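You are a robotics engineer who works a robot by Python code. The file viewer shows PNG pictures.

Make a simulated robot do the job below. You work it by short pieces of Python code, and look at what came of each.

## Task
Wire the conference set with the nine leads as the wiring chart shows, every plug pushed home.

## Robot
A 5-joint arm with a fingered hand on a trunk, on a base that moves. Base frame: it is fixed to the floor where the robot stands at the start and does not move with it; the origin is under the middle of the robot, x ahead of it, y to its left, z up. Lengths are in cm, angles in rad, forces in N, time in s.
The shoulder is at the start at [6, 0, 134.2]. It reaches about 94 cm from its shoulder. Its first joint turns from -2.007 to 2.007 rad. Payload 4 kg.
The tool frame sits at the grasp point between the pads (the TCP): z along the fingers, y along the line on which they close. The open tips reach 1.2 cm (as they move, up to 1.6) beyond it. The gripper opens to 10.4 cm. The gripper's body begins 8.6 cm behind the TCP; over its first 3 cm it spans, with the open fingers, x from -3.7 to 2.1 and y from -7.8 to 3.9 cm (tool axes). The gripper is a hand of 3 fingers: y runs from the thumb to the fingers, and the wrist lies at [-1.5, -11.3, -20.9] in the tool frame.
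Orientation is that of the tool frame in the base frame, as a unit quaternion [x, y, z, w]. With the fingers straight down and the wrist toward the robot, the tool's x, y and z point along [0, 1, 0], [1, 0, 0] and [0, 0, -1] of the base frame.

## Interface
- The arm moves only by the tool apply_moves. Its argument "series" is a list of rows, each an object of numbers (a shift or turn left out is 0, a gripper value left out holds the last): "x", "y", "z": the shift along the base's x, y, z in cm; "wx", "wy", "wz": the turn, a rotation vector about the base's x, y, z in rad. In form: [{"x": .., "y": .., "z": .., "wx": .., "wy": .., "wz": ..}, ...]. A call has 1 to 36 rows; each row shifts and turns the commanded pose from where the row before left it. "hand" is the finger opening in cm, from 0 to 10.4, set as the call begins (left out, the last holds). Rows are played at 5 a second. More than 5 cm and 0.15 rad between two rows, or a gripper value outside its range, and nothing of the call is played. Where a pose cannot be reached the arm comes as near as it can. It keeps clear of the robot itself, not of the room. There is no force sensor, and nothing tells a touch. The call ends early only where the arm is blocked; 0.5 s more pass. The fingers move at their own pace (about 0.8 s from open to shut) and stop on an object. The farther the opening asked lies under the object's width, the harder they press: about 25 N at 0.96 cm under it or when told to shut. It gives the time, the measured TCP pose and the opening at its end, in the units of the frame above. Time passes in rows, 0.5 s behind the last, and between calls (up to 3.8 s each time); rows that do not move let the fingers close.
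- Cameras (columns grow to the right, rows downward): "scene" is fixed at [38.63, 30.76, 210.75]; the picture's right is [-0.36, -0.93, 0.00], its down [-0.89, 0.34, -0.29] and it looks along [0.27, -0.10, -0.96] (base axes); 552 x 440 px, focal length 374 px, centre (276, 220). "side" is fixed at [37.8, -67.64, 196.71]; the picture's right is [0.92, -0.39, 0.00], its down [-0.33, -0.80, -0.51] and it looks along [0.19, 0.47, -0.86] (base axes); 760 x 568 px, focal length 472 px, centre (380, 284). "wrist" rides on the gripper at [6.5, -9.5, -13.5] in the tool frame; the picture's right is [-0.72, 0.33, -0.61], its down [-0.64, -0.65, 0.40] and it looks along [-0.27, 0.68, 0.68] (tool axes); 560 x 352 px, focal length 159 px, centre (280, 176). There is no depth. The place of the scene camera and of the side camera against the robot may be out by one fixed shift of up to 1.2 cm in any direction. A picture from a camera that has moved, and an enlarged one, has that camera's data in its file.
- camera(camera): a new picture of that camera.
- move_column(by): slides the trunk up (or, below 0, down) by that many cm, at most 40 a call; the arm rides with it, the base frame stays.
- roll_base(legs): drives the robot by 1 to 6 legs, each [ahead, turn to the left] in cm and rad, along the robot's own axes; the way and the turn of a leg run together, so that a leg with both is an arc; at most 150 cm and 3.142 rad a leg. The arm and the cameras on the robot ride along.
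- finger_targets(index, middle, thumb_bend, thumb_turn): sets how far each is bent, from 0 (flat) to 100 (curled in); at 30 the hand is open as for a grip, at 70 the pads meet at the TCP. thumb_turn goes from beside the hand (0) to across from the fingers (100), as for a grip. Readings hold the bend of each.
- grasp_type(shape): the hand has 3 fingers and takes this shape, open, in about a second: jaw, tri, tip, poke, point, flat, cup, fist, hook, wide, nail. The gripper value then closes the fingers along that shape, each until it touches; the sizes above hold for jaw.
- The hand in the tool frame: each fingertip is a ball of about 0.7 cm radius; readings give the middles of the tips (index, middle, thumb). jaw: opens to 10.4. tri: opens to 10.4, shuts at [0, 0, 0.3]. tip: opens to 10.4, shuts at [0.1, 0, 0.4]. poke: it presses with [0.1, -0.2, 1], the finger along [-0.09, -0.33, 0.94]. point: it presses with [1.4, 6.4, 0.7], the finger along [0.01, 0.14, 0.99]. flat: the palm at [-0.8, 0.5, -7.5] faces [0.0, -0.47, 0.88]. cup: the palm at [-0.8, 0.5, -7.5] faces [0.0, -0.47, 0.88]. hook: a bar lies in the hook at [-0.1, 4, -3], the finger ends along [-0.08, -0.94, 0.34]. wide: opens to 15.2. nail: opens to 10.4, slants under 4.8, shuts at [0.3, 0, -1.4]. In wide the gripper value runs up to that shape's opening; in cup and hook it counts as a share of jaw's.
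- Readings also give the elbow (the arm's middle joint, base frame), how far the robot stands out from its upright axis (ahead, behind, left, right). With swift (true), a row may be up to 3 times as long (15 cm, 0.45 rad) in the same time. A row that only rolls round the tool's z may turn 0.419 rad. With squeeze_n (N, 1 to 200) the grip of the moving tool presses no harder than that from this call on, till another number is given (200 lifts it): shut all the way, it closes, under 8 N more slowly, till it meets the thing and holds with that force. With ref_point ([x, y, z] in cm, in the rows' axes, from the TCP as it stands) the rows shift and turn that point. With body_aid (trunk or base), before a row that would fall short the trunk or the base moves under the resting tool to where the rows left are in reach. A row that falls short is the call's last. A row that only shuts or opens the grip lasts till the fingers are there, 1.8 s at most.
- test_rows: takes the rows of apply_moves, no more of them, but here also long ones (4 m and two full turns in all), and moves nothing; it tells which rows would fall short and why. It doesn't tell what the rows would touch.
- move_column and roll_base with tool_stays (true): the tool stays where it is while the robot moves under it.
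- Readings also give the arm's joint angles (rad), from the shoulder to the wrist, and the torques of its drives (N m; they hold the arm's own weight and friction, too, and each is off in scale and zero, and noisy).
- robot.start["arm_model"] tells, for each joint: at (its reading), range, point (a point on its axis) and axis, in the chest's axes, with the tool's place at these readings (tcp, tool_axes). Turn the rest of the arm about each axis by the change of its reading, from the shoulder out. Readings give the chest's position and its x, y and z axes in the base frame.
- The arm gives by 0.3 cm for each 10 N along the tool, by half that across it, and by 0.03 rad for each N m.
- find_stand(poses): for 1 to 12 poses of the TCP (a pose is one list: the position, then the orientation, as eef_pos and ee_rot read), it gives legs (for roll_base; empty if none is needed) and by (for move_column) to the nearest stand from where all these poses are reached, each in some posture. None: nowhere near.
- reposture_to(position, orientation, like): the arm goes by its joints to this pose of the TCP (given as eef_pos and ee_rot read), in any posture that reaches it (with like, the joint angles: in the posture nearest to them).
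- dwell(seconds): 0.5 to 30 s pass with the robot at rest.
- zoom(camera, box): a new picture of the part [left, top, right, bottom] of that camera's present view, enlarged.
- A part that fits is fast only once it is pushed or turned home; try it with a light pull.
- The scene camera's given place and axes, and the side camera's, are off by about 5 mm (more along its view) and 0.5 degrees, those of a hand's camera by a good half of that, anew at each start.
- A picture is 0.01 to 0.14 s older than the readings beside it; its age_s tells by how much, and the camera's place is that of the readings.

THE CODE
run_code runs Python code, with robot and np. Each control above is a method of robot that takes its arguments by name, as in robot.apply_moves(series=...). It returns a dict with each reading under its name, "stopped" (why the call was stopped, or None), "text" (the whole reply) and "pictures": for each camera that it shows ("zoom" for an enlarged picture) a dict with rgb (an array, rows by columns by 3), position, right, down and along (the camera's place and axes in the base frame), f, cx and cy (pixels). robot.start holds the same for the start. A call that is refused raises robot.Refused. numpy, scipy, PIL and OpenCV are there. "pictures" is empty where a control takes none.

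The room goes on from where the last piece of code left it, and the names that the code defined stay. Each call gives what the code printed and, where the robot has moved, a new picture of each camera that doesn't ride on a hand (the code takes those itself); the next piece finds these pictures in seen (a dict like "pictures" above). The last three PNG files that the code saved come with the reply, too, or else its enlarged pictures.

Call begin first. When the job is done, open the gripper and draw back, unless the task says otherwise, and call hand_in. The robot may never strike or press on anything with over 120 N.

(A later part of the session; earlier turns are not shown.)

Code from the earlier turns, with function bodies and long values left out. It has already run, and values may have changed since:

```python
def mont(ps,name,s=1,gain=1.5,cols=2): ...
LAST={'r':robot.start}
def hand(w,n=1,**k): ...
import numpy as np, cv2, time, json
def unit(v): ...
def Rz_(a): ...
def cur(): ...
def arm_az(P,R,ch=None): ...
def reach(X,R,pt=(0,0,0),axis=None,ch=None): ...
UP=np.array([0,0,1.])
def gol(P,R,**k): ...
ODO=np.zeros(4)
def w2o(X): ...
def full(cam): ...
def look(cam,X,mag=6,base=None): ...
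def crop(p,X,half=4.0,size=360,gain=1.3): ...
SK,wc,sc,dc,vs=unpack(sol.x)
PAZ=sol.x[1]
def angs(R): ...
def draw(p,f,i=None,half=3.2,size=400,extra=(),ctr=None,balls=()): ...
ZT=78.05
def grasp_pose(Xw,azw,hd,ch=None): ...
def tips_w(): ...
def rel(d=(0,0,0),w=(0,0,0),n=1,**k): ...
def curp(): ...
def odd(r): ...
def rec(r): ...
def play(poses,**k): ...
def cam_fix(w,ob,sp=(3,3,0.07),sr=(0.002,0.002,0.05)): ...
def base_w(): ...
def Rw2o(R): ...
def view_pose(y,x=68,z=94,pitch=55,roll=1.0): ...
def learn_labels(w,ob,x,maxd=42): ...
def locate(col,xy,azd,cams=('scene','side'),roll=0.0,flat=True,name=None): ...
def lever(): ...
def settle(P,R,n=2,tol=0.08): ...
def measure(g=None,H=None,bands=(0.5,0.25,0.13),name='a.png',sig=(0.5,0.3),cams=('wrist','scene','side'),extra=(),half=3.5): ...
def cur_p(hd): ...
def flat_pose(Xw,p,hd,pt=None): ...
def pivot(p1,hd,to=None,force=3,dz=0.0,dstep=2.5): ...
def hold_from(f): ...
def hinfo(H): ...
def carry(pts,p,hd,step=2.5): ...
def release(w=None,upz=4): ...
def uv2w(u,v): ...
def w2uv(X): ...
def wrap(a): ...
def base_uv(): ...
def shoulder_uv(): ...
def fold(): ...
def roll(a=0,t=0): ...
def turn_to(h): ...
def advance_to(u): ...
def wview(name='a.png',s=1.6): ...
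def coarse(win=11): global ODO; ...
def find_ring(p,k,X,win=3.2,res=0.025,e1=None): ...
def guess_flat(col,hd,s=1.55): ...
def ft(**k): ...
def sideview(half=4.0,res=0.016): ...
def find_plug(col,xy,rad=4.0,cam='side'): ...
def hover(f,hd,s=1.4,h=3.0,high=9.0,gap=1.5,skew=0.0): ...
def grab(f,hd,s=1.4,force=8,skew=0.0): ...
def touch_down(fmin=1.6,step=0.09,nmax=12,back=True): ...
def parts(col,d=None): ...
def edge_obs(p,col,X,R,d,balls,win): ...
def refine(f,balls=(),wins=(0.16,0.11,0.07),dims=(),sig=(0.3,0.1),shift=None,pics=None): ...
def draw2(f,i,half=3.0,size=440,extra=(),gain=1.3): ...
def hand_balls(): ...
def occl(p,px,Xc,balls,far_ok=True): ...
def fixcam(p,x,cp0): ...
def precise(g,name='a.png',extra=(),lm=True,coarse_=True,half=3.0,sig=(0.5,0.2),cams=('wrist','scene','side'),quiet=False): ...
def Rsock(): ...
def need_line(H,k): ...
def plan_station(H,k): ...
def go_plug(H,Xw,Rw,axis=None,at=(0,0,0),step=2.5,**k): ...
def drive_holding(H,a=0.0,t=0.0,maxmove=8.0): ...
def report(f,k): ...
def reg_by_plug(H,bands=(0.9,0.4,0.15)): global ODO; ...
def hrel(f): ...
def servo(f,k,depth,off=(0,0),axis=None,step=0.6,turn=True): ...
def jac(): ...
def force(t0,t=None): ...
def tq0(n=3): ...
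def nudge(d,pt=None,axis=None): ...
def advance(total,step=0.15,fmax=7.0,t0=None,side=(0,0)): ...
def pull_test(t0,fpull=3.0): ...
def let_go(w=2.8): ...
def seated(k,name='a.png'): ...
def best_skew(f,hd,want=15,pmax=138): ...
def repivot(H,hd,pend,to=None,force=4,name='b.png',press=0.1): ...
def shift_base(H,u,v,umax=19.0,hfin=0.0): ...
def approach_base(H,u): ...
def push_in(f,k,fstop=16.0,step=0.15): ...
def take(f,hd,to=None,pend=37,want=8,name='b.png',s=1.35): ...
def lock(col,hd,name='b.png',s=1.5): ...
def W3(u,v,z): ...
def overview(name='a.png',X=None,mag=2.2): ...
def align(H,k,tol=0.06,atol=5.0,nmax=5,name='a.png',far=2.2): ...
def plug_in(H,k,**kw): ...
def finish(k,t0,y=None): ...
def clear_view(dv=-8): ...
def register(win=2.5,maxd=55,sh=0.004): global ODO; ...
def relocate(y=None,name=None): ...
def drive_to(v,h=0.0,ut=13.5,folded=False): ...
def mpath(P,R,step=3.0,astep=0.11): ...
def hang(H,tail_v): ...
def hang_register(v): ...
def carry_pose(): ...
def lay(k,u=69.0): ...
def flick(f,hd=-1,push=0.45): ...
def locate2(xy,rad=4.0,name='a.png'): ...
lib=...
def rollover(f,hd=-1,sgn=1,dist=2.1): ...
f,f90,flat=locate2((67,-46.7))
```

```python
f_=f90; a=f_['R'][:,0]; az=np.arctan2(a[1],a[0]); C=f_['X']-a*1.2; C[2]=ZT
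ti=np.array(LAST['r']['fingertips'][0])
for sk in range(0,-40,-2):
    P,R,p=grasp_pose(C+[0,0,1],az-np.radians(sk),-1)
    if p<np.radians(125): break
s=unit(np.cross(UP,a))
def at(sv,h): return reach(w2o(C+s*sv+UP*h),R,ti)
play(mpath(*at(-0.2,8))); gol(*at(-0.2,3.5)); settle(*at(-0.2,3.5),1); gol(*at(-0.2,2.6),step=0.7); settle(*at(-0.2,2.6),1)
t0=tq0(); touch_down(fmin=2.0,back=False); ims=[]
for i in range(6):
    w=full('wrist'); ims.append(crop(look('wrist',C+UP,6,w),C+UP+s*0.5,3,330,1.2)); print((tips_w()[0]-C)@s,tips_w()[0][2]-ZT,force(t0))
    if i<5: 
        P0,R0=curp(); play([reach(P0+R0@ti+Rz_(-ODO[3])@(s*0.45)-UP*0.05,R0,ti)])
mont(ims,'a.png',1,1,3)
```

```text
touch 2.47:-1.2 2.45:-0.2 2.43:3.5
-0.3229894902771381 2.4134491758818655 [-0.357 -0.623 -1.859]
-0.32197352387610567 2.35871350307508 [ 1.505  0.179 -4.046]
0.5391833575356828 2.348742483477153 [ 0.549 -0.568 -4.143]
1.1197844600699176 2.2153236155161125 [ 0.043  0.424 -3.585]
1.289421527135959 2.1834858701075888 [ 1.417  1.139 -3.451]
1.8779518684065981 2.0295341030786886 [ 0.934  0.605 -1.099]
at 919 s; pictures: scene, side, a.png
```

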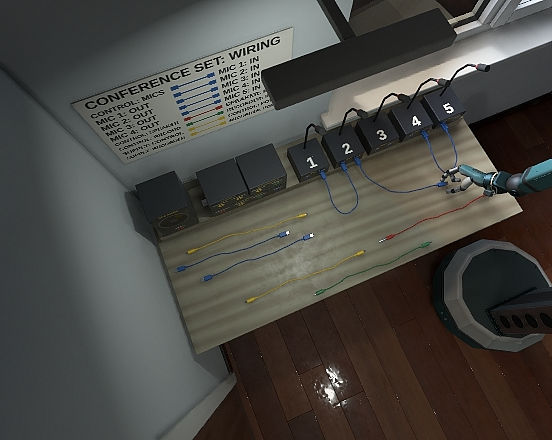

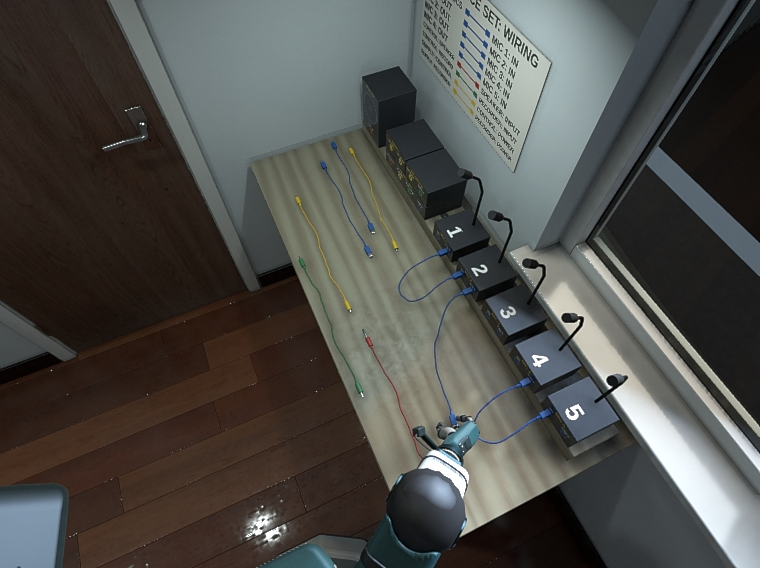

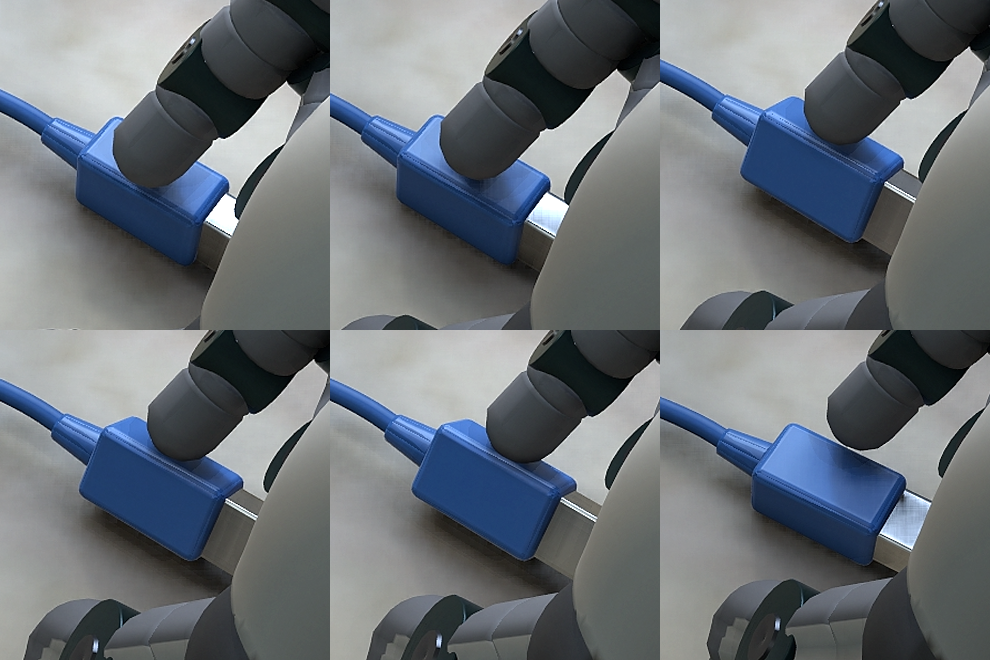

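```python
rel([0,0,6],n=3); clear_view(-12)
f,f90,flat=locate2((66.5,-46.7))
```

```text
found [  66.7   -46.7  -102.      0.93]
b X [ 66.485 -48.018  78.673] az/pitch/roll deg [-99.5  -1.    2.1] sd [0.01  0.011 0.021 0.014 0.014 0.004] rms [0.15 0.11] n [1034, 2302]
b X [ 66.473 -47.989  78.738] az/pitch/roll deg [-99.9   0.5  77.7] sd [0.011 0.011 0.022 0.014 0.007 0.013] rms [0.17 0.15] n [1020, 2286]
flat
at 924 s; pictures: scene, side, a.png
```

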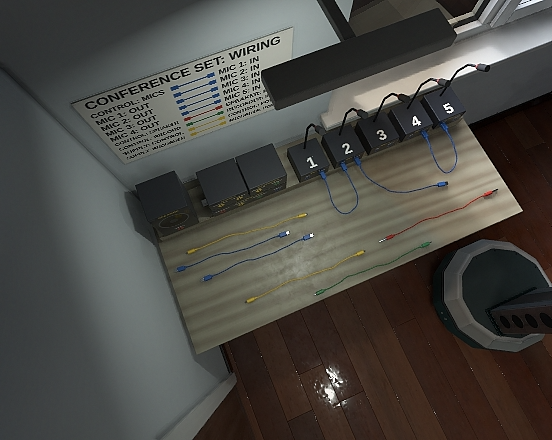

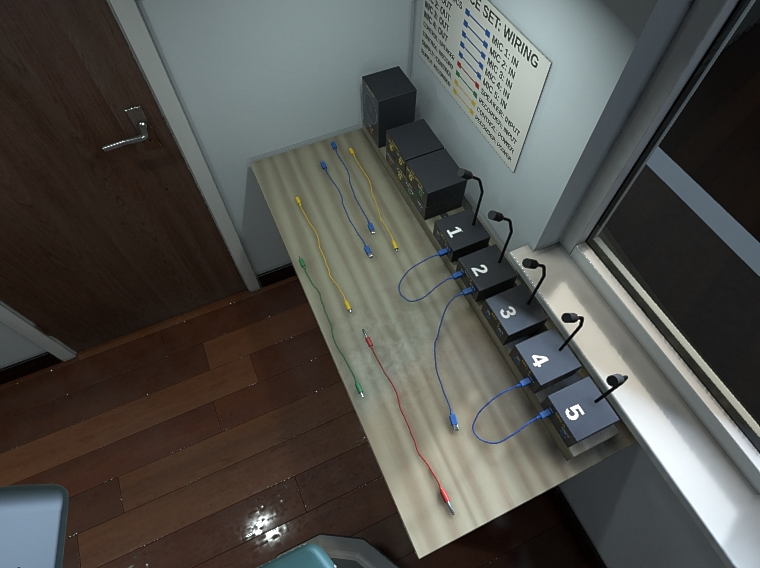

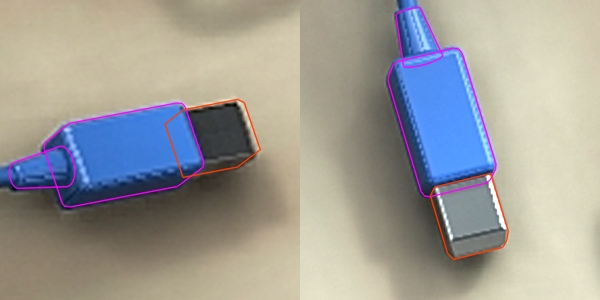

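```python
src=open('lib32.py').read().replace("at(0.15,","at(-0.2,").replace("fmin=1.3","fmin=2.0").replace("dist=2.1","dist=2.3").replace("UP*0.15*t*t","UP*0.25*t"); open('lib32.py','w').write(src); exec(src)
lib=r'''
def shift_base(H,u,v,umax=18.0,hfin=0.0):
    (u0,v0),h0=base_uv()
    if abs(v-v0)>0.8:
        u1=min(u,umax); du=u1-u0; dv=v-v0; h=np.arctan2(dv,du); a=np.hypot(du,dv)
        ps=wrap(arm_az(*cur())+ODO[3]-PAZ)
        opts=[(h,a),(wrap(h+np.pi),-a)]; opts=[o for o in opts if abs(wrap(ps-o[0]))<np.radians(100) and abs(o[0])<np.radians(112)]
        if not opts: opts=[(np.sign(ps)*np.pi/2,dv*np.sign(ps))]
        h,a=min(opts,key=lambda o:abs(o[0])); print('heading',np.degrees(h),'way',a)
        drive_holding(H,t=wrap(h-h0)); drive_holding(H,a=a)
    d=wrap(hfin-base_uv()[1])
    if abs(d)>0.03: drive_holding(H,t=d)
'''
open('lib33.py','w').write(lib); exec(lib)
H=take(f,-1,to=(69.5,-39),s=1.5); plan_station(H,'m3i')
```

```text
skew 2.0
p 138.1 q [-0.545  0.912  0.     2.143  0.    -0.923  1.076]
wrist sees it shifted by [-0.073  0.024 -0.003] n [1289] rms [0.05]
touch 1.22:0.6 1.02:0.2 0.98:2.5
t 937.2 pos [68.51, -47.23, 79.22] w 1.18 bend [66.0, 97.0, 66.0, 100.0] tips [[0.13, 1.21, 0.43], [-0.91, -0.31, -5.39], [0.03, -1.35, 0.24]] stop None
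pivot [ 138.021 -101.536] [37.024  0.743] [ 69.524 -39.017  79.039]
t 947.1 pos [71.31, -39.39, 79.32] w 1.11 bend [66.0, 97.0, 66.0, 100.0] tips [[0.1, 1.07, 0.42], [-0.92, -0.37, -5.32], [0.09, -1.29, 0.32]] stop None
touch 1.17:-0.3 1.04:0.0 1.02:0.7 0.98:0.1 0.75:1.0 0.71:2.1 0.69:3.1
b X [ 71.025 -39.258  81.216] az/pitch/roll deg [-7.6  3.6  4.2] sd [0.012 0.011 0.028 0.016 0.017 0.005] rms [0.14 0.31 0.24] n [1077, 507, 1232]
b X [ 70.978 -39.282  81.099] az/pitch/roll deg [-7.8  0.2  2.4] sd [0.01  0.008 0.021 0.024 0.013 0.006] rms [0.51 0.62 0.5 ] n [5, 16, 19]
in hand: X [-0.597 -0.215  1.616] p 37.1 skew -8.3 roll -2.4
wrist [ 68.615 -42.628 100.29 ] psi 50.8 now 38.1 shoulder (np.float64(19.5), np.float64(-81.2)) u for this v 37.1 dist 51.2
  u 24 v -97.3 dist 71.6  u 27 v -93.6 dist 66.9  u 30 v -90.0 dist 62.2
at 954 s; pictures: scene, side, b.png
```

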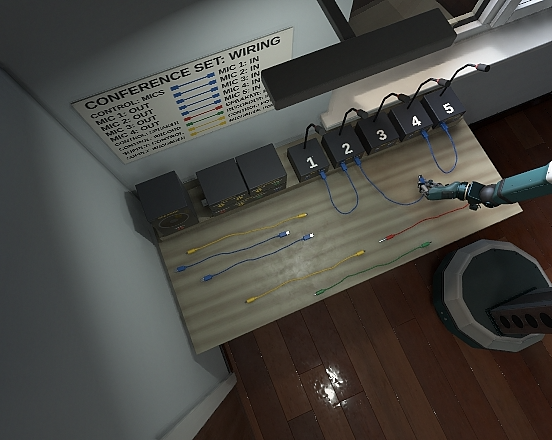

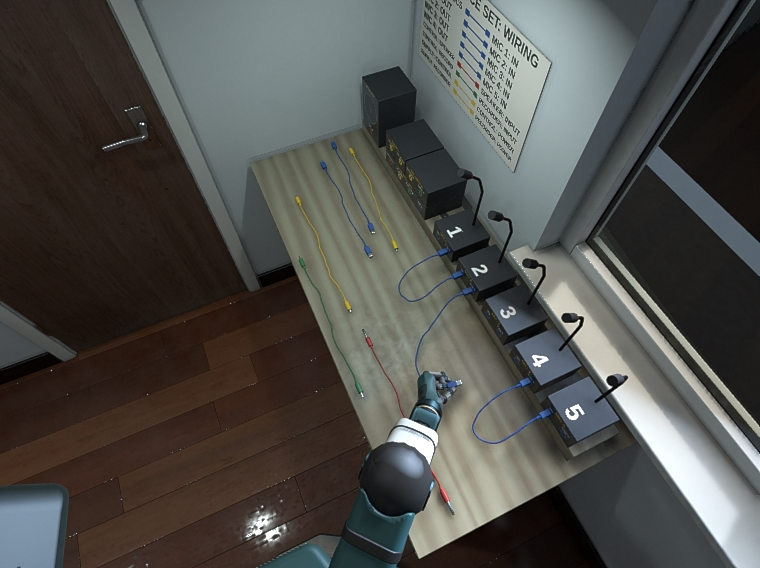

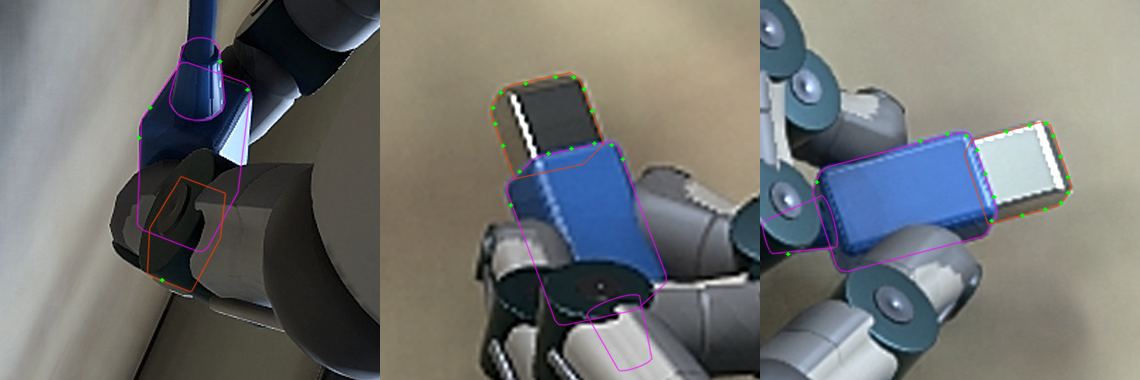

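```python
go_plug(H,W3(73,-35,86),Rsock()); shift_base(H,22,-89,umax=22); 
go_plug(H,W3(75,-33,86),Rsock()); reg_by_plug(H); register(win=2.5); print(base_uv())
print(plug_in(H,'m3i'))
```

```text
heading -42.42746333025886 way 11.572772660401734
base (array([ 13.498, -81.203]), np.float64(-0.7379265646524331)) shoulder [ 17.937 -85.24 ]
base (array([ 21.967, -88.891]), np.float64(-0.7377102309857313)) shoulder [ 26.407 -92.926]
base (array([ 21.937, -88.89 ]), np.float64(-0.0005740477072979644)) shoulder [ 27.937 -88.894]
plug offset [ 0.159 -0.191  0.143] [0.34 0.26] [642, 1266]
register 4/4 shift [-0.22  0.05 -0.03] rot [ 0.     0.001 -0.002]
(array([ 21.766, -88.934]), np.float64(-0.002646143922867328))
m3i: tip depth -2.12 left 0.078 up -0.003 | yaw 5.6 pitch 0.3 roll -2.8 | body gap 3.42
m3i: tip depth -0.58 left 0.127 up 0.050 | yaw 2.6 pitch 0.4 roll 2.2 | body gap 1.88
m3i: tip depth -0.39 left 0.028 up 0.118 | yaw 2.4 pitch -1.5 roll 1.7 | body gap 1.69
m3i: tip depth -0.30 left -0.003 up -0.087 | yaw 2.8 pitch -0.6 roll 0.8 | body gap 1.60
m3i: tip depth -0.38 left -0.057 up -0.059 | yaw 2.2 pitch -1.0 roll 1.6 | body gap 1.68
rms [0.88 0.33 0.58] n [4, 16, 15]
in hand: X [-0.721 -0.198  1.629] p 39.0 skew -3.1 roll -1.9
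m3i: tip depth -0.38 left -0.057 up -0.059 | yaw 2.2 pitch -1.0 roll 1.6 | body gap 1.68
gap 1.68: 0.15>0.16 F(2 1 -1) | 0.30>0.27 F(-0 -1 0) | 0.45>0.38 F(2 1 -1) | 0.60>0.61 F(1 0 0) | 0.75>0.72 F(1 -0 1) | 0.90>0.85 F(3 -0 1) | 1.15>1.04 F(3 -0 0) | 1.30>1.14 F(3 -1 0) | 1.45>1.31 F(7 0 -0) | 1.60>1.34 F(7 -0 0) | 1.75>1.42 F(10 1 -0) | 1.90>1.44 F(11 1 1) | 2.05>1.77 F(9 1 -0) | 2.20>1.73 F(8 -2 2) | 2.35>1.73 F(12 2 0) | 2.50>1.78 F(14 1 1) HOME
pull | -0.04 F9.5 | -0.04 F4.4 | -0.07 F1.7 | -0.10 F-3.1
re-press 5 9 3
b X [ 85.763 -26.785  85.459] az/pitch/roll deg [ 2.1 -0.1 -0.7] sd [0.017 0.012 0.022 0.02  0.008 0.006] rms [0.78 0.51 0.52] n [17, 14, 15]
m3i: tip depth 1.25 left 0.031 up 0.058 | yaw 0.2 pitch -0.1 roll -0.7 | body gap 0.05
True
at 1020 s; pictures: scene, side, a.png, b.png
```

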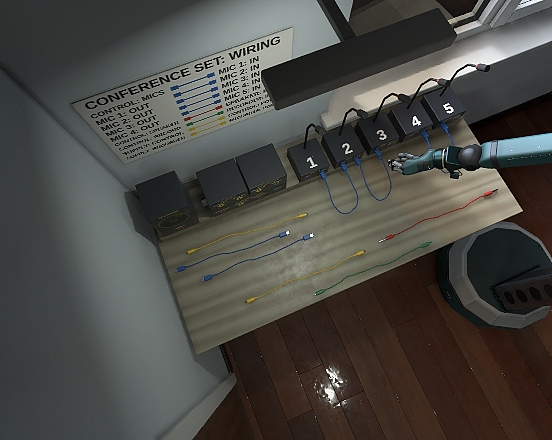

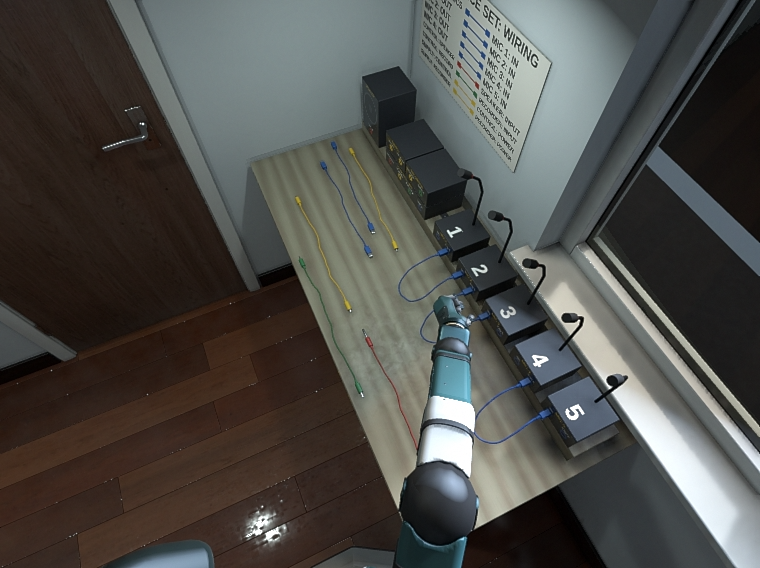

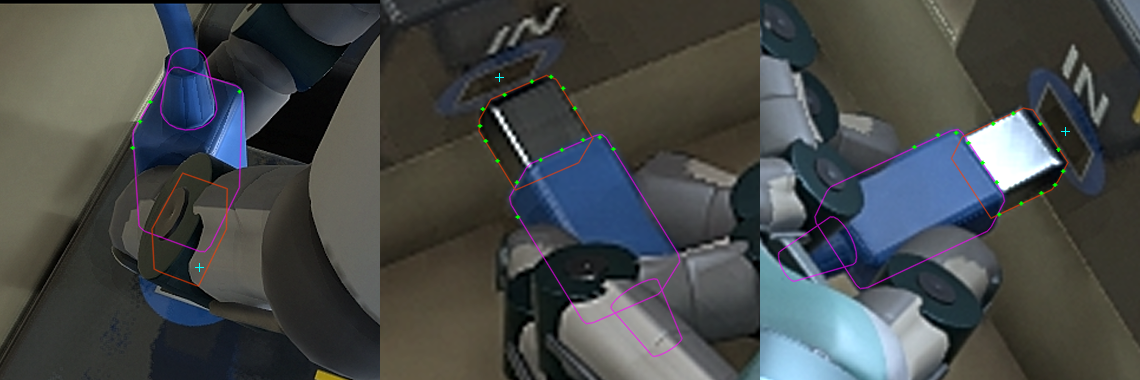

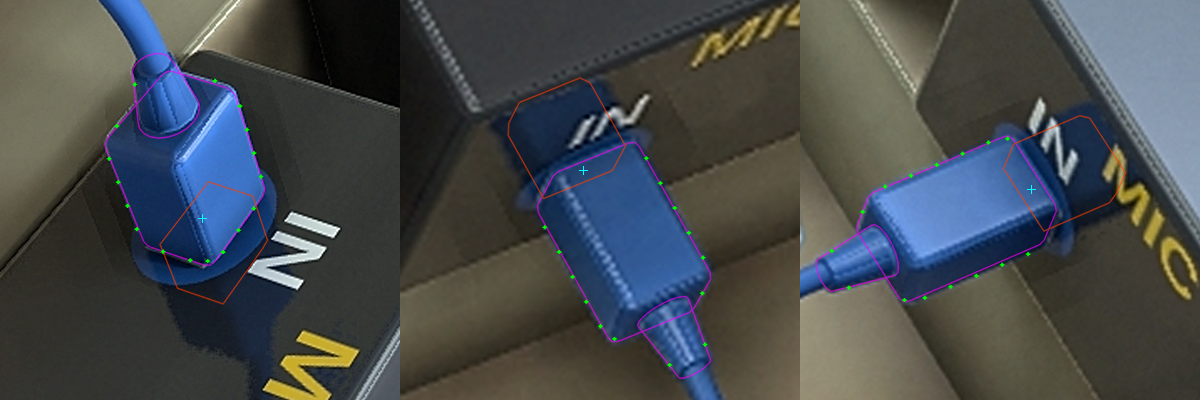

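```python
drive_to(-18); relocate(-5); clear_view(-12)
f,f90,flat=locate2((66,8.6),rad=2.0,name=None); assert flat
H=take(f,-1,to=(64,1),s=1.45); plan_station(H,'m3o')
```

```text
base (array([ 11.573, -20.488]), np.float64(-0.03904940435682702))
1 0.99 [2.9 0.4]; 2 0.98 [2.8 0.4]; 3 0.94 [2.8 0.3]; 4 0.99 [2.7 0.3]; coarse -0.004
register 13/13 shift [-0.11  0.09  0.03] rot [ 0.001 -0.     0.001]
(array([ 14.299, -19.873]), np.float64(-0.04360268965882863)) [ 20.294 -20.134]
found [ 65.85   8.85 -90.     0.91]
b X [65.915  7.408 78.682] az/pitch/roll deg [-87.9  -0.5   5.3] sd [0.012 0.012 0.024 0.016 0.015 0.005] rms [0.12 0.16] n [1133, 1393]
b X [65.903  7.423 78.763] az/pitch/roll deg [-87.8   0.5  82.7] sd [0.012 0.013 0.025 0.019 0.007 0.014] rms [0.14 0.21] n [1112, 1357]
flat
skew 8.0
p 120.6 q [-0.501  0.78   0.     2.177  0.    -0.63   0.777]
wrist sees it shifted by [ 0.023 -0.125 -0.   ] n [3371] rms [0.11]
touch 0.92:-0.7 0.88:-0.3 0.90:-1.2 0.84:-0.7 0.83:2.2
t 1060.9 pos [65.85, 7.92, 79.18] w 0.94 bend [66.0, 97.0, 66.0, 100.0] tips [[0.15, 1.13, 0.4], [-0.85, -0.33, -5.36], [0.22, -1.43, 0.36]] stop None
pivot [120.55  -95.791] [ 36.934 -14.528] [63.975  1.009 78.85 ]
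t 1068.9 pos [63.58, 0.43, 79.13] w 0.75 bend [65.0, 98.0, 67.0, 100.0] tips [[0.11, 1.17, 0.4], [-0.75, -0.33, -5.4], [0.14, -1.28, 0.34]] stop None
touch 0.89:0.5 0.78:1.3 0.84:1.4 0.80:3.6
b X [65.549  0.507 81.347] az/pitch/roll deg [-20.7   4.7   4.9] sd [0.01  0.012 0.026 0.021 0.013 0.006] rms [0.12 0.18 0.2 ] n [889, 687, 977]
b X [65.545  0.516 81.271] az/pitch/roll deg [-21.1   4.3   3.7] sd [0.01  0.01  0.022 0.025 0.014 0.007] rms [0.11 0.39 0.96] n [3, 18, 19]
in hand: X [-0.869 -0.331  1.796] p 41.4 skew -6.6 roll -3.1
wrist [ 69.016 -47.312 101.593] psi 50.4 now -29.2 shoulder (np.float64(20.3), np.float64(-20.1)) u for this v 91.5 dist 36.8
  u 24 v -101.8 dist 71.5  u 27 v -98.2 dist 66.8  u 30 v -94.5 dist 62.1
at 1074 s; pictures: scene, side, b.png
```

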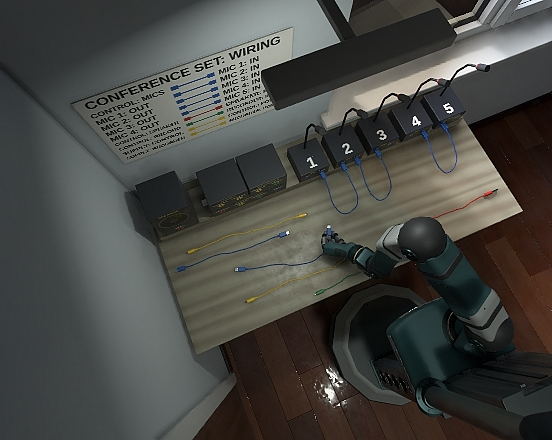

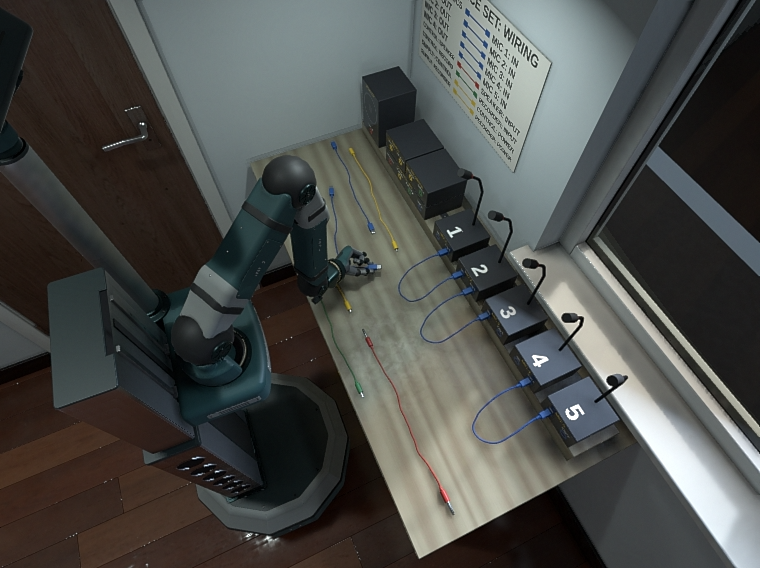

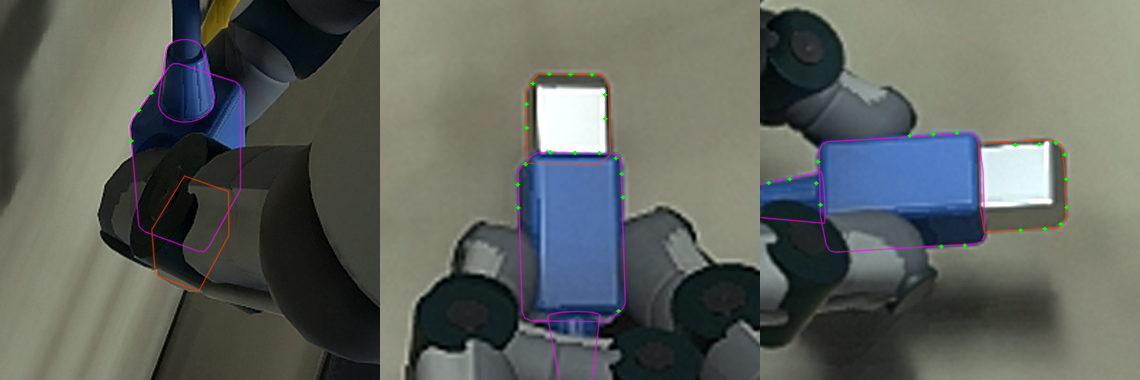

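```python
lib=r'''
def lay(k,u=69.0,back=33):
    v=w2uv(SK[k])[1]
    carry([W3(u,v-back-1,124),W3(u,v-back-1,119)],np.radians(32),-1,step=1.5); rec(robot.dwell(seconds=3))
    carry([W3(u,v-back,115),W3(u,v-back+6,111),W3(u,v-back*0.5,104),W3(u+3,v-8,96),W3(74,v-2,90)],np.radians(35),-1,step=1.5)
'''
open('lib34.py','w').write(lib); exec(lib)
hang(H,31); carry_pose(); drive_to(-95.5,folded=True); hang_register(-58)
lay('m3o',u=67.5,back=30); overview('c.png',W3(66,-52,82),2.6)
plan_station(H,'m3o')
```

```text
base (array([ 15.173, -93.085]), np.float64(-0.012600633491234525))
3 0.51 [ 4.6 10.9]; 4 0.98 [-2.4  0.2]; 5 0.98 [-2.2  0.2]; coarse 0.014
register 7/7 shift [-0.17  0.04  0.04] rot [-0.    -0.001 -0.002]
(array([ 13.211, -93.714]), np.float64(-0.0009874209318252447)) [ 19.211 -93.72 ]
wrist [ 69.016 -47.312 101.593] psi 50.4 now 43.0 shoulder (np.float64(19.2), np.float64(-93.7)) u for this v 30.7 dist 61.1
  u 24 v -101.8 dist 71.5  u 27 v -98.2 dist 66.8  u 30 v -94.5 dist 62.2
at 1129 s; pictures: scene, side, c.png
```

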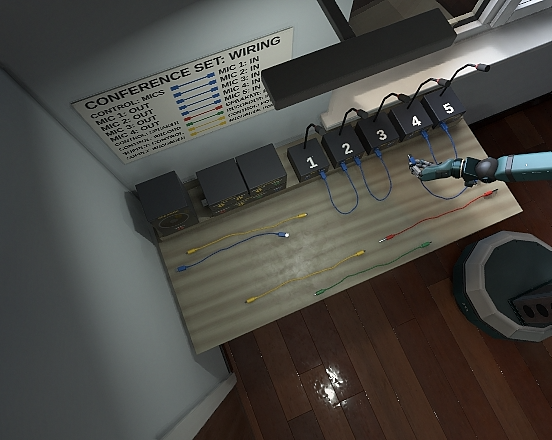

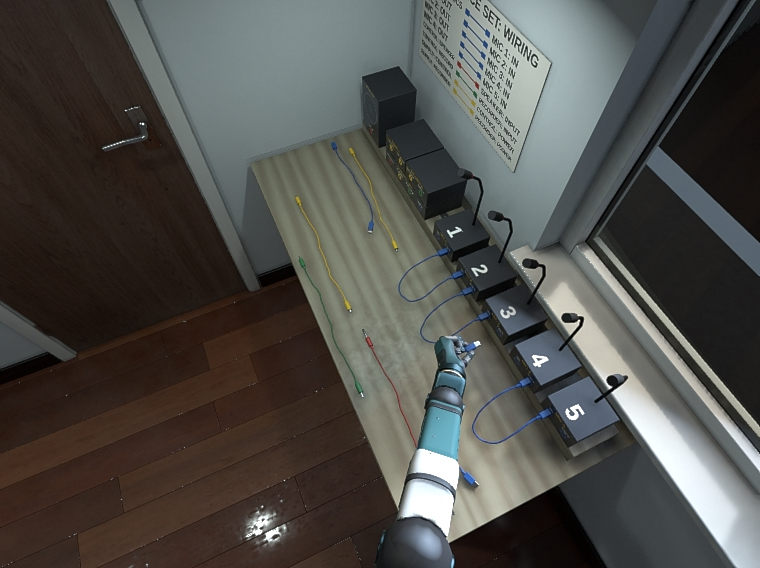

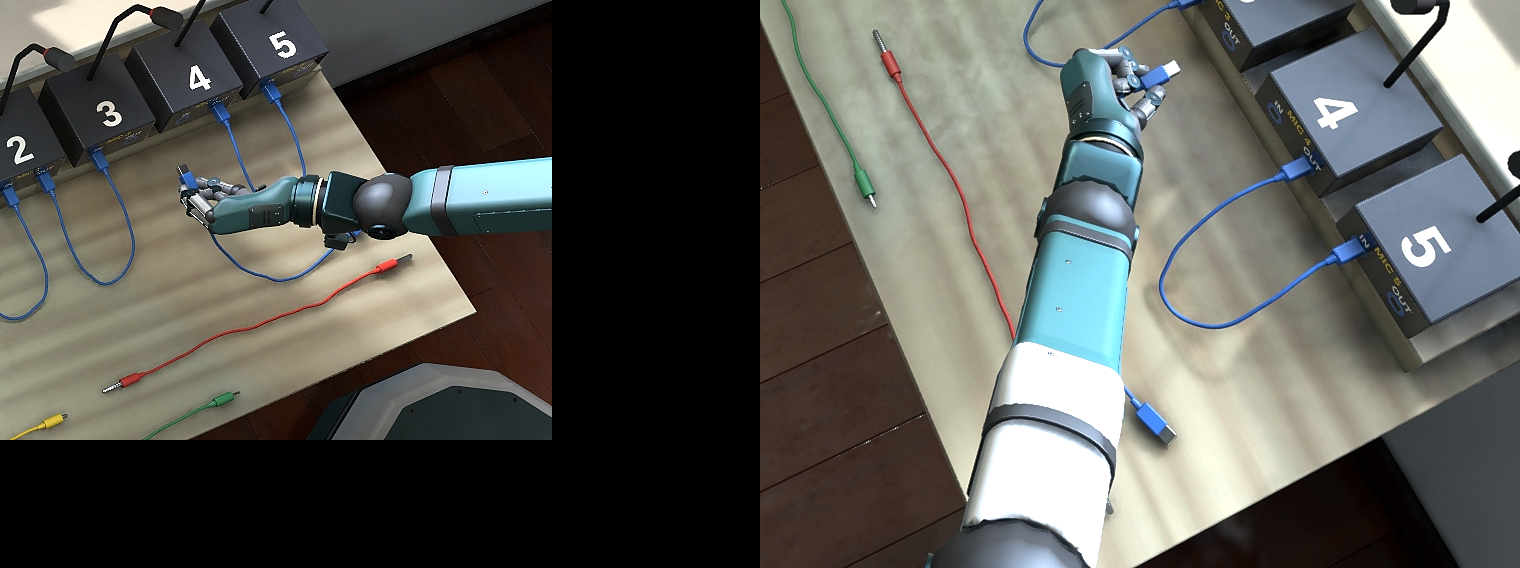

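```python
import inspect
print(base_uv(), shoulder_uv())
import glob,os
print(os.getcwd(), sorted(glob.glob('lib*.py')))
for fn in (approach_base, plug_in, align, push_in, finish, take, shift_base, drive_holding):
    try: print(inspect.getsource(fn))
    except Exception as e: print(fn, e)
```

```text
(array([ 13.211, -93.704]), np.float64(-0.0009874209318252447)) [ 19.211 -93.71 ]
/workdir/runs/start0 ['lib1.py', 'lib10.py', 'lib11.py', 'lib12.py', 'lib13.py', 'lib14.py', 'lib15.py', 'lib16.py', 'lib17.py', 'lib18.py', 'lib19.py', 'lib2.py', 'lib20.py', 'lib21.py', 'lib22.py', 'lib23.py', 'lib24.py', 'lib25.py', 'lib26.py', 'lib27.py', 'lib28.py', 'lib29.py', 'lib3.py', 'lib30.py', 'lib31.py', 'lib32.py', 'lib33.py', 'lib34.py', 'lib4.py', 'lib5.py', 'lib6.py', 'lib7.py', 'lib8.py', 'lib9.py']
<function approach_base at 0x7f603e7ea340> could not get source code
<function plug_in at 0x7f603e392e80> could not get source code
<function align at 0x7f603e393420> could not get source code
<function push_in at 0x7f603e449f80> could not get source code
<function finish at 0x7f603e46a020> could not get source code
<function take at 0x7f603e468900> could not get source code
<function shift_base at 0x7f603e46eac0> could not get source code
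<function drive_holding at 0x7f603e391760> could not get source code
at 1129 s; pictures: none, as the robot has not moved
```

```python
import ast
def alldefs():
    D={}
    for i in range(1,200):
        fn=f'lib{i}.py'
        if not os.path.exists(fn): continue
        s=open(fn).read()
        try: t=ast.parse(s)
        except Exception as e: print(fn,e); continue
        for n in t.body:
            if isinstance(n,(ast.FunctionDef,ast.ClassDef)):
                D[n.name]=(fn,ast.get_source_segment(s,n))
    return D
DEFS=alldefs()
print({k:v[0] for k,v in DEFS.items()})
def src(*names):
    for n in names:
        if n in DEFS: print('#',DEFS[n][0]); print(DEFS[n][1]); print()
        else: print('?? no',n)
src('approach_base','plug_in','align','push_in','finish','take','shift_base','drive_holding')
```

```text
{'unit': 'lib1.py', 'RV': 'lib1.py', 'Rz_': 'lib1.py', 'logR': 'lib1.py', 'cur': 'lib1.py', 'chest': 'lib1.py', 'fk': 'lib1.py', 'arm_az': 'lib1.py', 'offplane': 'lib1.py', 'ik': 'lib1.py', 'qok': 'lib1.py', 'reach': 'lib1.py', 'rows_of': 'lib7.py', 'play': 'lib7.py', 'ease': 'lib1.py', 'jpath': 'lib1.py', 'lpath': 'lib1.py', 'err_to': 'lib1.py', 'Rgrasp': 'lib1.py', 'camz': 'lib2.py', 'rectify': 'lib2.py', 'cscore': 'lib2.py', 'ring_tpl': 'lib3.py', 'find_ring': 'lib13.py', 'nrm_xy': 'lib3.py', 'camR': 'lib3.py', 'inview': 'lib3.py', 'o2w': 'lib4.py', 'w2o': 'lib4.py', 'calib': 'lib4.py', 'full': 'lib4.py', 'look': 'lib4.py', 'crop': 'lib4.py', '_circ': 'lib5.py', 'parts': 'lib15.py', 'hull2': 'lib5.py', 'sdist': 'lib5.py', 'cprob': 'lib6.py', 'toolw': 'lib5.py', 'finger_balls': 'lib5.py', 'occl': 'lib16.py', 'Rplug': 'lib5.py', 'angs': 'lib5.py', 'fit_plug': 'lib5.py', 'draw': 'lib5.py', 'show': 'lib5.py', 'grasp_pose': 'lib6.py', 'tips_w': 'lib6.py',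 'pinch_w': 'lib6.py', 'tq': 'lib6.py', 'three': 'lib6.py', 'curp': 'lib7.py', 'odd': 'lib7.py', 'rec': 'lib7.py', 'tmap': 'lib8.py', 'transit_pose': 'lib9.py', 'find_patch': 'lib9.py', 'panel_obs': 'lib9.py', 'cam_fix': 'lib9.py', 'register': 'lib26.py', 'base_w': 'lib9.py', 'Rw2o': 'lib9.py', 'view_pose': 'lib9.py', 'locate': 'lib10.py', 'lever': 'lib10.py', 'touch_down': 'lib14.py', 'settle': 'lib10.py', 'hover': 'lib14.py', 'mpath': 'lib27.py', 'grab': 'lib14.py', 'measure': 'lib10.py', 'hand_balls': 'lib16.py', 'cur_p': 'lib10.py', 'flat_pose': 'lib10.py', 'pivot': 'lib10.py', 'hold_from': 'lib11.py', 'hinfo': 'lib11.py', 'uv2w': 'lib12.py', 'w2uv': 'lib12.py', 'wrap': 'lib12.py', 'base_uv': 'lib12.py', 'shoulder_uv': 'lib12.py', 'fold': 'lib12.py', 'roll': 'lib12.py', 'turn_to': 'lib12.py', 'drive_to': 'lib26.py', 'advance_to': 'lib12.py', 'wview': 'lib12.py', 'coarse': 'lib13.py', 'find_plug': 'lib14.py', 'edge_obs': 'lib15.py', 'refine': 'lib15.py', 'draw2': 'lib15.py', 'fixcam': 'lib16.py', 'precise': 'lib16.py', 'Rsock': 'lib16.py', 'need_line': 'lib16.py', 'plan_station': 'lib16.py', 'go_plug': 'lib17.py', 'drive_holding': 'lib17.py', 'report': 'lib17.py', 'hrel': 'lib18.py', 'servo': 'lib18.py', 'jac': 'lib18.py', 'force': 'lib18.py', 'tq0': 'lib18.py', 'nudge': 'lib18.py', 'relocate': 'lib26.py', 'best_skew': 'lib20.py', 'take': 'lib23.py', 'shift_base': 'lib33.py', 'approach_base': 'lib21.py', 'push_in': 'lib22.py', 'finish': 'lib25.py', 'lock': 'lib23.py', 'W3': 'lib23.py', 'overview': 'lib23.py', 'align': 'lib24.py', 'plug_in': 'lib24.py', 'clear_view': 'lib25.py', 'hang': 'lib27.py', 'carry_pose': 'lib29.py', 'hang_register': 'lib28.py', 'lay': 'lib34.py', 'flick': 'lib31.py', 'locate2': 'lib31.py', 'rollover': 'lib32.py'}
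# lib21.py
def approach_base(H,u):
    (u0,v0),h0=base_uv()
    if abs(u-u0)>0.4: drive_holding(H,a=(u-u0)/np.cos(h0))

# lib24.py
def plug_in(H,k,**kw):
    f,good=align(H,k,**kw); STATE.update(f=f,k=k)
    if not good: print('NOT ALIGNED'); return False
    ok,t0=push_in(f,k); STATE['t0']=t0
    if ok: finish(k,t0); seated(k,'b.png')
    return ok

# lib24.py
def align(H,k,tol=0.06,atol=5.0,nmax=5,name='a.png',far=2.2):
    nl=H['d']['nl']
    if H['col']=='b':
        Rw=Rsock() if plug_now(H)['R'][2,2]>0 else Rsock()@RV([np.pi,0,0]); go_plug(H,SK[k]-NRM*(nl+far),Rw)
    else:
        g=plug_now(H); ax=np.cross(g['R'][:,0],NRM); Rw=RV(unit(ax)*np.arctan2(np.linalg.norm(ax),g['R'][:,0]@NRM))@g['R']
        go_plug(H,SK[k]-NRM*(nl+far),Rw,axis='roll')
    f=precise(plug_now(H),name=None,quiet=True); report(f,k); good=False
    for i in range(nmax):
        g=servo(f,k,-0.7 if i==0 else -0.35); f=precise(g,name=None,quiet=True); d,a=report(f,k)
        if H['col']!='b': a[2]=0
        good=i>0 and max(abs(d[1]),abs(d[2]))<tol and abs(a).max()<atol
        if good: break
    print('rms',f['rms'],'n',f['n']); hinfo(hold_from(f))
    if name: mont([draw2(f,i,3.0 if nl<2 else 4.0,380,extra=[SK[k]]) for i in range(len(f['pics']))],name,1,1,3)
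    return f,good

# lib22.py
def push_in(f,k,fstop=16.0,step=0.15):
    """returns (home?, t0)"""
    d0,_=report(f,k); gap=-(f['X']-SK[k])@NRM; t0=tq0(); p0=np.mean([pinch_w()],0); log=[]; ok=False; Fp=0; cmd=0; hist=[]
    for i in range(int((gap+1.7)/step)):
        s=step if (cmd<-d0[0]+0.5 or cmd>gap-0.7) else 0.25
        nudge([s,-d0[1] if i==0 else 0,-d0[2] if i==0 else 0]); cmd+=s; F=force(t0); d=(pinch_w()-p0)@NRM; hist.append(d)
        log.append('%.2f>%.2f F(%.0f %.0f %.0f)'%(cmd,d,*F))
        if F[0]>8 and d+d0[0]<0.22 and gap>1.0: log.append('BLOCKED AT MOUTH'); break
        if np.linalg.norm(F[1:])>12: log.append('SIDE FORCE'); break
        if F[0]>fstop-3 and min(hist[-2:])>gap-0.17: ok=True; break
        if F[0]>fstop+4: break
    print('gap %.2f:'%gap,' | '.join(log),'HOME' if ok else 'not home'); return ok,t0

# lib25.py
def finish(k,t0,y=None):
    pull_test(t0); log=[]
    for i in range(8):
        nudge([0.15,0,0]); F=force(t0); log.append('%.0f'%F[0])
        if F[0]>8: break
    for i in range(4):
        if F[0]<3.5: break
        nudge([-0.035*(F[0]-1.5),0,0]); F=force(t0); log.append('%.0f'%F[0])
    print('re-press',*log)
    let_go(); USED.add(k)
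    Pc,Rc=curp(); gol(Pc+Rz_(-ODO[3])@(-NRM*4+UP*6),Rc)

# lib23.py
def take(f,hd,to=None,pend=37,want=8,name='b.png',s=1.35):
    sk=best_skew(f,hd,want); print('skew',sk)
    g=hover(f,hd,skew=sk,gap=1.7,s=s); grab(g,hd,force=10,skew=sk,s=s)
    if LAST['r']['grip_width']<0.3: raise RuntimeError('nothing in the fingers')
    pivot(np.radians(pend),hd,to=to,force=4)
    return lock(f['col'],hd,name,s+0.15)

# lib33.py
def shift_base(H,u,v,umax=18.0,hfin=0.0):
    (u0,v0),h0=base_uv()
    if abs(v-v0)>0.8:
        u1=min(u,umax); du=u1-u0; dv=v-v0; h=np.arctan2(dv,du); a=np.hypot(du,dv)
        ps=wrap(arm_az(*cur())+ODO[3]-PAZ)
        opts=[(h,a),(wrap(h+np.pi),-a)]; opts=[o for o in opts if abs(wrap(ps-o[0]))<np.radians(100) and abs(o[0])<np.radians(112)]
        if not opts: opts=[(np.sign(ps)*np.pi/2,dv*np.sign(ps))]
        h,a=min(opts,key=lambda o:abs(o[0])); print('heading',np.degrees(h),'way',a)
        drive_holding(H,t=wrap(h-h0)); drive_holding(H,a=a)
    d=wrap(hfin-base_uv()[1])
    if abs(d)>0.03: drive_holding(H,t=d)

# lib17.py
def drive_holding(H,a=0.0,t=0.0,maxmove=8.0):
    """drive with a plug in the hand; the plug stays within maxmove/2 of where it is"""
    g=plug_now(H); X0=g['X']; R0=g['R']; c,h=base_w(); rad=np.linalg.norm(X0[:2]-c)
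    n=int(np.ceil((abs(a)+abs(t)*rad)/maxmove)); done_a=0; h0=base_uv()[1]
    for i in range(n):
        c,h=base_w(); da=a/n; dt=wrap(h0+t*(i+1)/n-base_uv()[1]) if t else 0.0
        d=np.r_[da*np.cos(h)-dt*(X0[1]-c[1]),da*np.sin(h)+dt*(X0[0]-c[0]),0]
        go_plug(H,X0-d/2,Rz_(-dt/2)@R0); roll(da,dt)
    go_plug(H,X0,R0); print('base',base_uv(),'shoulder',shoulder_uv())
at 1129 s; pictures: none, as the robot has not moved
```

```python
src('hang','carry_pose','hang_register','lay','locate2','rollover','servo','go_plug','report','hrel','lock','pivot','grab','hover','best_skew','grasp_pose','flat_pose','hold_from','hinfo','plan_station','need_line')
```

```text
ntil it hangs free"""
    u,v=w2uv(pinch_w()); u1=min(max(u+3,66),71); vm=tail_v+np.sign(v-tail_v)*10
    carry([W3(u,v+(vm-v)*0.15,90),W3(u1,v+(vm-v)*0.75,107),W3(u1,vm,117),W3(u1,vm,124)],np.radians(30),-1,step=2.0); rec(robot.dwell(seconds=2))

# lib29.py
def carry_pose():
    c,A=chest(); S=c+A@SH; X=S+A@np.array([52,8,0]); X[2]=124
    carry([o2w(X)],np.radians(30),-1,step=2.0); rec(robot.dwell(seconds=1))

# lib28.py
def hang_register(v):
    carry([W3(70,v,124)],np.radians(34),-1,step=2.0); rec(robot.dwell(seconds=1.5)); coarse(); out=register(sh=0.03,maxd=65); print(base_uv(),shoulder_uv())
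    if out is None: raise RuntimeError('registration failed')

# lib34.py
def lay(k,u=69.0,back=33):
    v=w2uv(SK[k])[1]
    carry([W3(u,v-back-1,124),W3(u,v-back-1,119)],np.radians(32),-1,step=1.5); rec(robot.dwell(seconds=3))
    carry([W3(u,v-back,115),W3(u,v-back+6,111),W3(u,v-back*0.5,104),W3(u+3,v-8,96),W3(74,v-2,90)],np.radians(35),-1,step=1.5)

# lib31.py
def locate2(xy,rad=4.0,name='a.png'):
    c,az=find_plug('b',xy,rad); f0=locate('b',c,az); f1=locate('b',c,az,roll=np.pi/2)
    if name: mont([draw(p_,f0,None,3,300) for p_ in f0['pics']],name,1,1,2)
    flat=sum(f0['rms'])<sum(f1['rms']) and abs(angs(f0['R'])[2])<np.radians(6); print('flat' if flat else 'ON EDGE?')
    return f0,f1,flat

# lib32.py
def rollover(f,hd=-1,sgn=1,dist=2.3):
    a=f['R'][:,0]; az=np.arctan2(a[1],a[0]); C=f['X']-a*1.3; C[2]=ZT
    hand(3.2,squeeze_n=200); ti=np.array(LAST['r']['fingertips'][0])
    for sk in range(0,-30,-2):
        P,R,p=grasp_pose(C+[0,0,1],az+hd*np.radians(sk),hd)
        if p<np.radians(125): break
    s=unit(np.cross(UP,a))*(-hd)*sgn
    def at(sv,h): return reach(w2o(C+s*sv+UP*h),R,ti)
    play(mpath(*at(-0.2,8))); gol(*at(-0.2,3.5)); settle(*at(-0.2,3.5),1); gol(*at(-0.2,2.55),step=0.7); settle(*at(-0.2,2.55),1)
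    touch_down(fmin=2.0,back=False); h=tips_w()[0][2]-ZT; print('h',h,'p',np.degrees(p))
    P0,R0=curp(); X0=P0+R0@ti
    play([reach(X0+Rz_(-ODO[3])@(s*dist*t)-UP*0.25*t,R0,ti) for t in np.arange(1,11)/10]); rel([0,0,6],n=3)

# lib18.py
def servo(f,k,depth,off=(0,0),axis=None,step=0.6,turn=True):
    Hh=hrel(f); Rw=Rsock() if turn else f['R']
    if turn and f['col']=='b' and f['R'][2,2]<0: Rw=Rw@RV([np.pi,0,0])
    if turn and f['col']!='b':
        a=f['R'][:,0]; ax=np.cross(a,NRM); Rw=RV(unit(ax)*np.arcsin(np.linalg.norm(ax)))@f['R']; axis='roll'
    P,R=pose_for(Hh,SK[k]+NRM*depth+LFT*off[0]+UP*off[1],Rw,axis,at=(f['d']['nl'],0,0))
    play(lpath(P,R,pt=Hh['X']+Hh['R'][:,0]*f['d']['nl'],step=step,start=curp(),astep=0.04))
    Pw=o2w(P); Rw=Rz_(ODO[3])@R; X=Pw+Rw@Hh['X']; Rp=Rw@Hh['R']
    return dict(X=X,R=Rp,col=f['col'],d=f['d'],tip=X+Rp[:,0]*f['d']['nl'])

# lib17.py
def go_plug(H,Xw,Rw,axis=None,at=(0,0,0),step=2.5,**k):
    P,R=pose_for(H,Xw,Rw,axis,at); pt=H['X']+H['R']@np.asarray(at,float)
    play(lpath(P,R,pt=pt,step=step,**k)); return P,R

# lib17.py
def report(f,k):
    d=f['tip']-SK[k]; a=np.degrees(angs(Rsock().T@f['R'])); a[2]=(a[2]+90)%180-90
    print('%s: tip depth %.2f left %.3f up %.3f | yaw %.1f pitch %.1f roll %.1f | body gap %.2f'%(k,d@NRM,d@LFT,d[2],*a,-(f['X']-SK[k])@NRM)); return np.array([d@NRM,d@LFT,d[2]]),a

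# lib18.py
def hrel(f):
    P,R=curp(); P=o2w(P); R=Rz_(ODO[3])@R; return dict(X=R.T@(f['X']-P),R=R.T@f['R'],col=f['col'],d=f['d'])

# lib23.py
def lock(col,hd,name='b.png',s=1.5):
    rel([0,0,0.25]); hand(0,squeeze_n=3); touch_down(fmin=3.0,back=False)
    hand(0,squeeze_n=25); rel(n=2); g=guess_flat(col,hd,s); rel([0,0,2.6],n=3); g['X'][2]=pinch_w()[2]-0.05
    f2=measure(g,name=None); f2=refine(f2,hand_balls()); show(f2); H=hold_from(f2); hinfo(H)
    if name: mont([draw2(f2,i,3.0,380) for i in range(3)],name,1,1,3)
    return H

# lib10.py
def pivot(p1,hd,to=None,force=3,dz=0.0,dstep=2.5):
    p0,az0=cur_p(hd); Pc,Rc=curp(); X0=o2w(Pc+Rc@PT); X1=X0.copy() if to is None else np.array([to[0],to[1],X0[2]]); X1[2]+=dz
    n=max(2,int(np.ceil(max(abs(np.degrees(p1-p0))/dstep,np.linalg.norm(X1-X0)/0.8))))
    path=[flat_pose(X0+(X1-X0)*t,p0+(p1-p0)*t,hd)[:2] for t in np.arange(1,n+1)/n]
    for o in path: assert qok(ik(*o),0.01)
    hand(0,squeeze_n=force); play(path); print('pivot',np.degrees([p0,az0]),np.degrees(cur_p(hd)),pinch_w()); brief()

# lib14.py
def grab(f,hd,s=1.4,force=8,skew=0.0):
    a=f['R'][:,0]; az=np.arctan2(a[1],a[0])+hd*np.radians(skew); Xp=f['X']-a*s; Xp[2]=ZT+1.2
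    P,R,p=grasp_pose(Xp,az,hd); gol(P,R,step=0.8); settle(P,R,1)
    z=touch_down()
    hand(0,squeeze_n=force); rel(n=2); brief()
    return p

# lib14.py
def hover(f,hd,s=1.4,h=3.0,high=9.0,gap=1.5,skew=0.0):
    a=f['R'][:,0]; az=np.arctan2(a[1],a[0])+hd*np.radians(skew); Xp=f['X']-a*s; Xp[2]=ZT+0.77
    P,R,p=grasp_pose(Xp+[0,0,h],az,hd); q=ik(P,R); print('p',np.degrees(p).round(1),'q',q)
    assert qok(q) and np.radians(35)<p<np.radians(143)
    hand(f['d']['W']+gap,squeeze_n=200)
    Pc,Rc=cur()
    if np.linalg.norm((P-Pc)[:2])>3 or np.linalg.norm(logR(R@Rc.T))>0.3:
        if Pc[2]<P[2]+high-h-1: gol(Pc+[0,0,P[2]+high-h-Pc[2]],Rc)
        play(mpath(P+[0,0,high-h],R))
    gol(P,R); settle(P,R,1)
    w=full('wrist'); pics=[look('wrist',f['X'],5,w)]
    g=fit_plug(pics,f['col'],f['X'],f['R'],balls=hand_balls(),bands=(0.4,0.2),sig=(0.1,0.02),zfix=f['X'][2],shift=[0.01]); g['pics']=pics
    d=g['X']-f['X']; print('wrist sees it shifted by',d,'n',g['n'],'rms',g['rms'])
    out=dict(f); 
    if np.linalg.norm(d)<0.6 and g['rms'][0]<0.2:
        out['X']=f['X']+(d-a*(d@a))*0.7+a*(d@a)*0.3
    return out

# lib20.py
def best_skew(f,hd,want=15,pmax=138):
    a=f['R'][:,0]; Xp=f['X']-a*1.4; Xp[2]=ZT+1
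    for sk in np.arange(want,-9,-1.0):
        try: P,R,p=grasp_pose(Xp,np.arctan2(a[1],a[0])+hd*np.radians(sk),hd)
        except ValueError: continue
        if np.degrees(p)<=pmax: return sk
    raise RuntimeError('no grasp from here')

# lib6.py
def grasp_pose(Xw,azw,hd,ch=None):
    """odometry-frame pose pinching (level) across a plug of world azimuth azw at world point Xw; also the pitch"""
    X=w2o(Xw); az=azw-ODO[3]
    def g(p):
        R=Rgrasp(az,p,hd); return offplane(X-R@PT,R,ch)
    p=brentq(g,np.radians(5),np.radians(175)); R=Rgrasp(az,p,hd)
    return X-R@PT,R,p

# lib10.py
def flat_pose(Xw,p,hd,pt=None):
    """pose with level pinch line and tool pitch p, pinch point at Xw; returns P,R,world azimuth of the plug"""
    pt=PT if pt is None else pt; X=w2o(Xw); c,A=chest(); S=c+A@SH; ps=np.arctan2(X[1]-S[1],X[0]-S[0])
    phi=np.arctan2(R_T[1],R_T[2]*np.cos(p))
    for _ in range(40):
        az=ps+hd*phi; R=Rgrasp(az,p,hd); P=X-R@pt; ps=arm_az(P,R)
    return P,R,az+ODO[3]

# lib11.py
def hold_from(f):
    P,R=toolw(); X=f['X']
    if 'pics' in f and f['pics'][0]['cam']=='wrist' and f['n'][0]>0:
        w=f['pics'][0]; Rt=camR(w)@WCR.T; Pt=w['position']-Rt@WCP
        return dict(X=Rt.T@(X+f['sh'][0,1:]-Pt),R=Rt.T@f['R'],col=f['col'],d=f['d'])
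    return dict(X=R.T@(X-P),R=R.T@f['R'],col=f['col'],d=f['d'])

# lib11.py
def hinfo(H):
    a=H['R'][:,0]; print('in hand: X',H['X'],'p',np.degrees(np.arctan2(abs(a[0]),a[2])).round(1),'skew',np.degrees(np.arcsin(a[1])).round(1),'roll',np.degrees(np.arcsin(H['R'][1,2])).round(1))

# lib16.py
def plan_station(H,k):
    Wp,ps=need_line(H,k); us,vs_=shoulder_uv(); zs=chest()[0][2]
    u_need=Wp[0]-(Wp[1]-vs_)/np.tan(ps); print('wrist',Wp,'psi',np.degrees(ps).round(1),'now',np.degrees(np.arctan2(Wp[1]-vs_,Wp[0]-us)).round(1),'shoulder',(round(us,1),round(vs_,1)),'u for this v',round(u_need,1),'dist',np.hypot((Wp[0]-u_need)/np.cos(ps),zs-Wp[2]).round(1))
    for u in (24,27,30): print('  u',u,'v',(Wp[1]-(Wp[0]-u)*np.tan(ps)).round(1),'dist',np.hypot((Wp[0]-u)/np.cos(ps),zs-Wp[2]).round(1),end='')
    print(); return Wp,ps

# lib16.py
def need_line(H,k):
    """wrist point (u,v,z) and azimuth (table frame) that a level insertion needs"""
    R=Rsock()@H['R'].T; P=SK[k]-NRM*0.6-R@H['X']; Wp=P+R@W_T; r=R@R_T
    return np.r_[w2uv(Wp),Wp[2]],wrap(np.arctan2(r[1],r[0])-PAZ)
at 1129 s; pictures: none, as the robot has not moved
```

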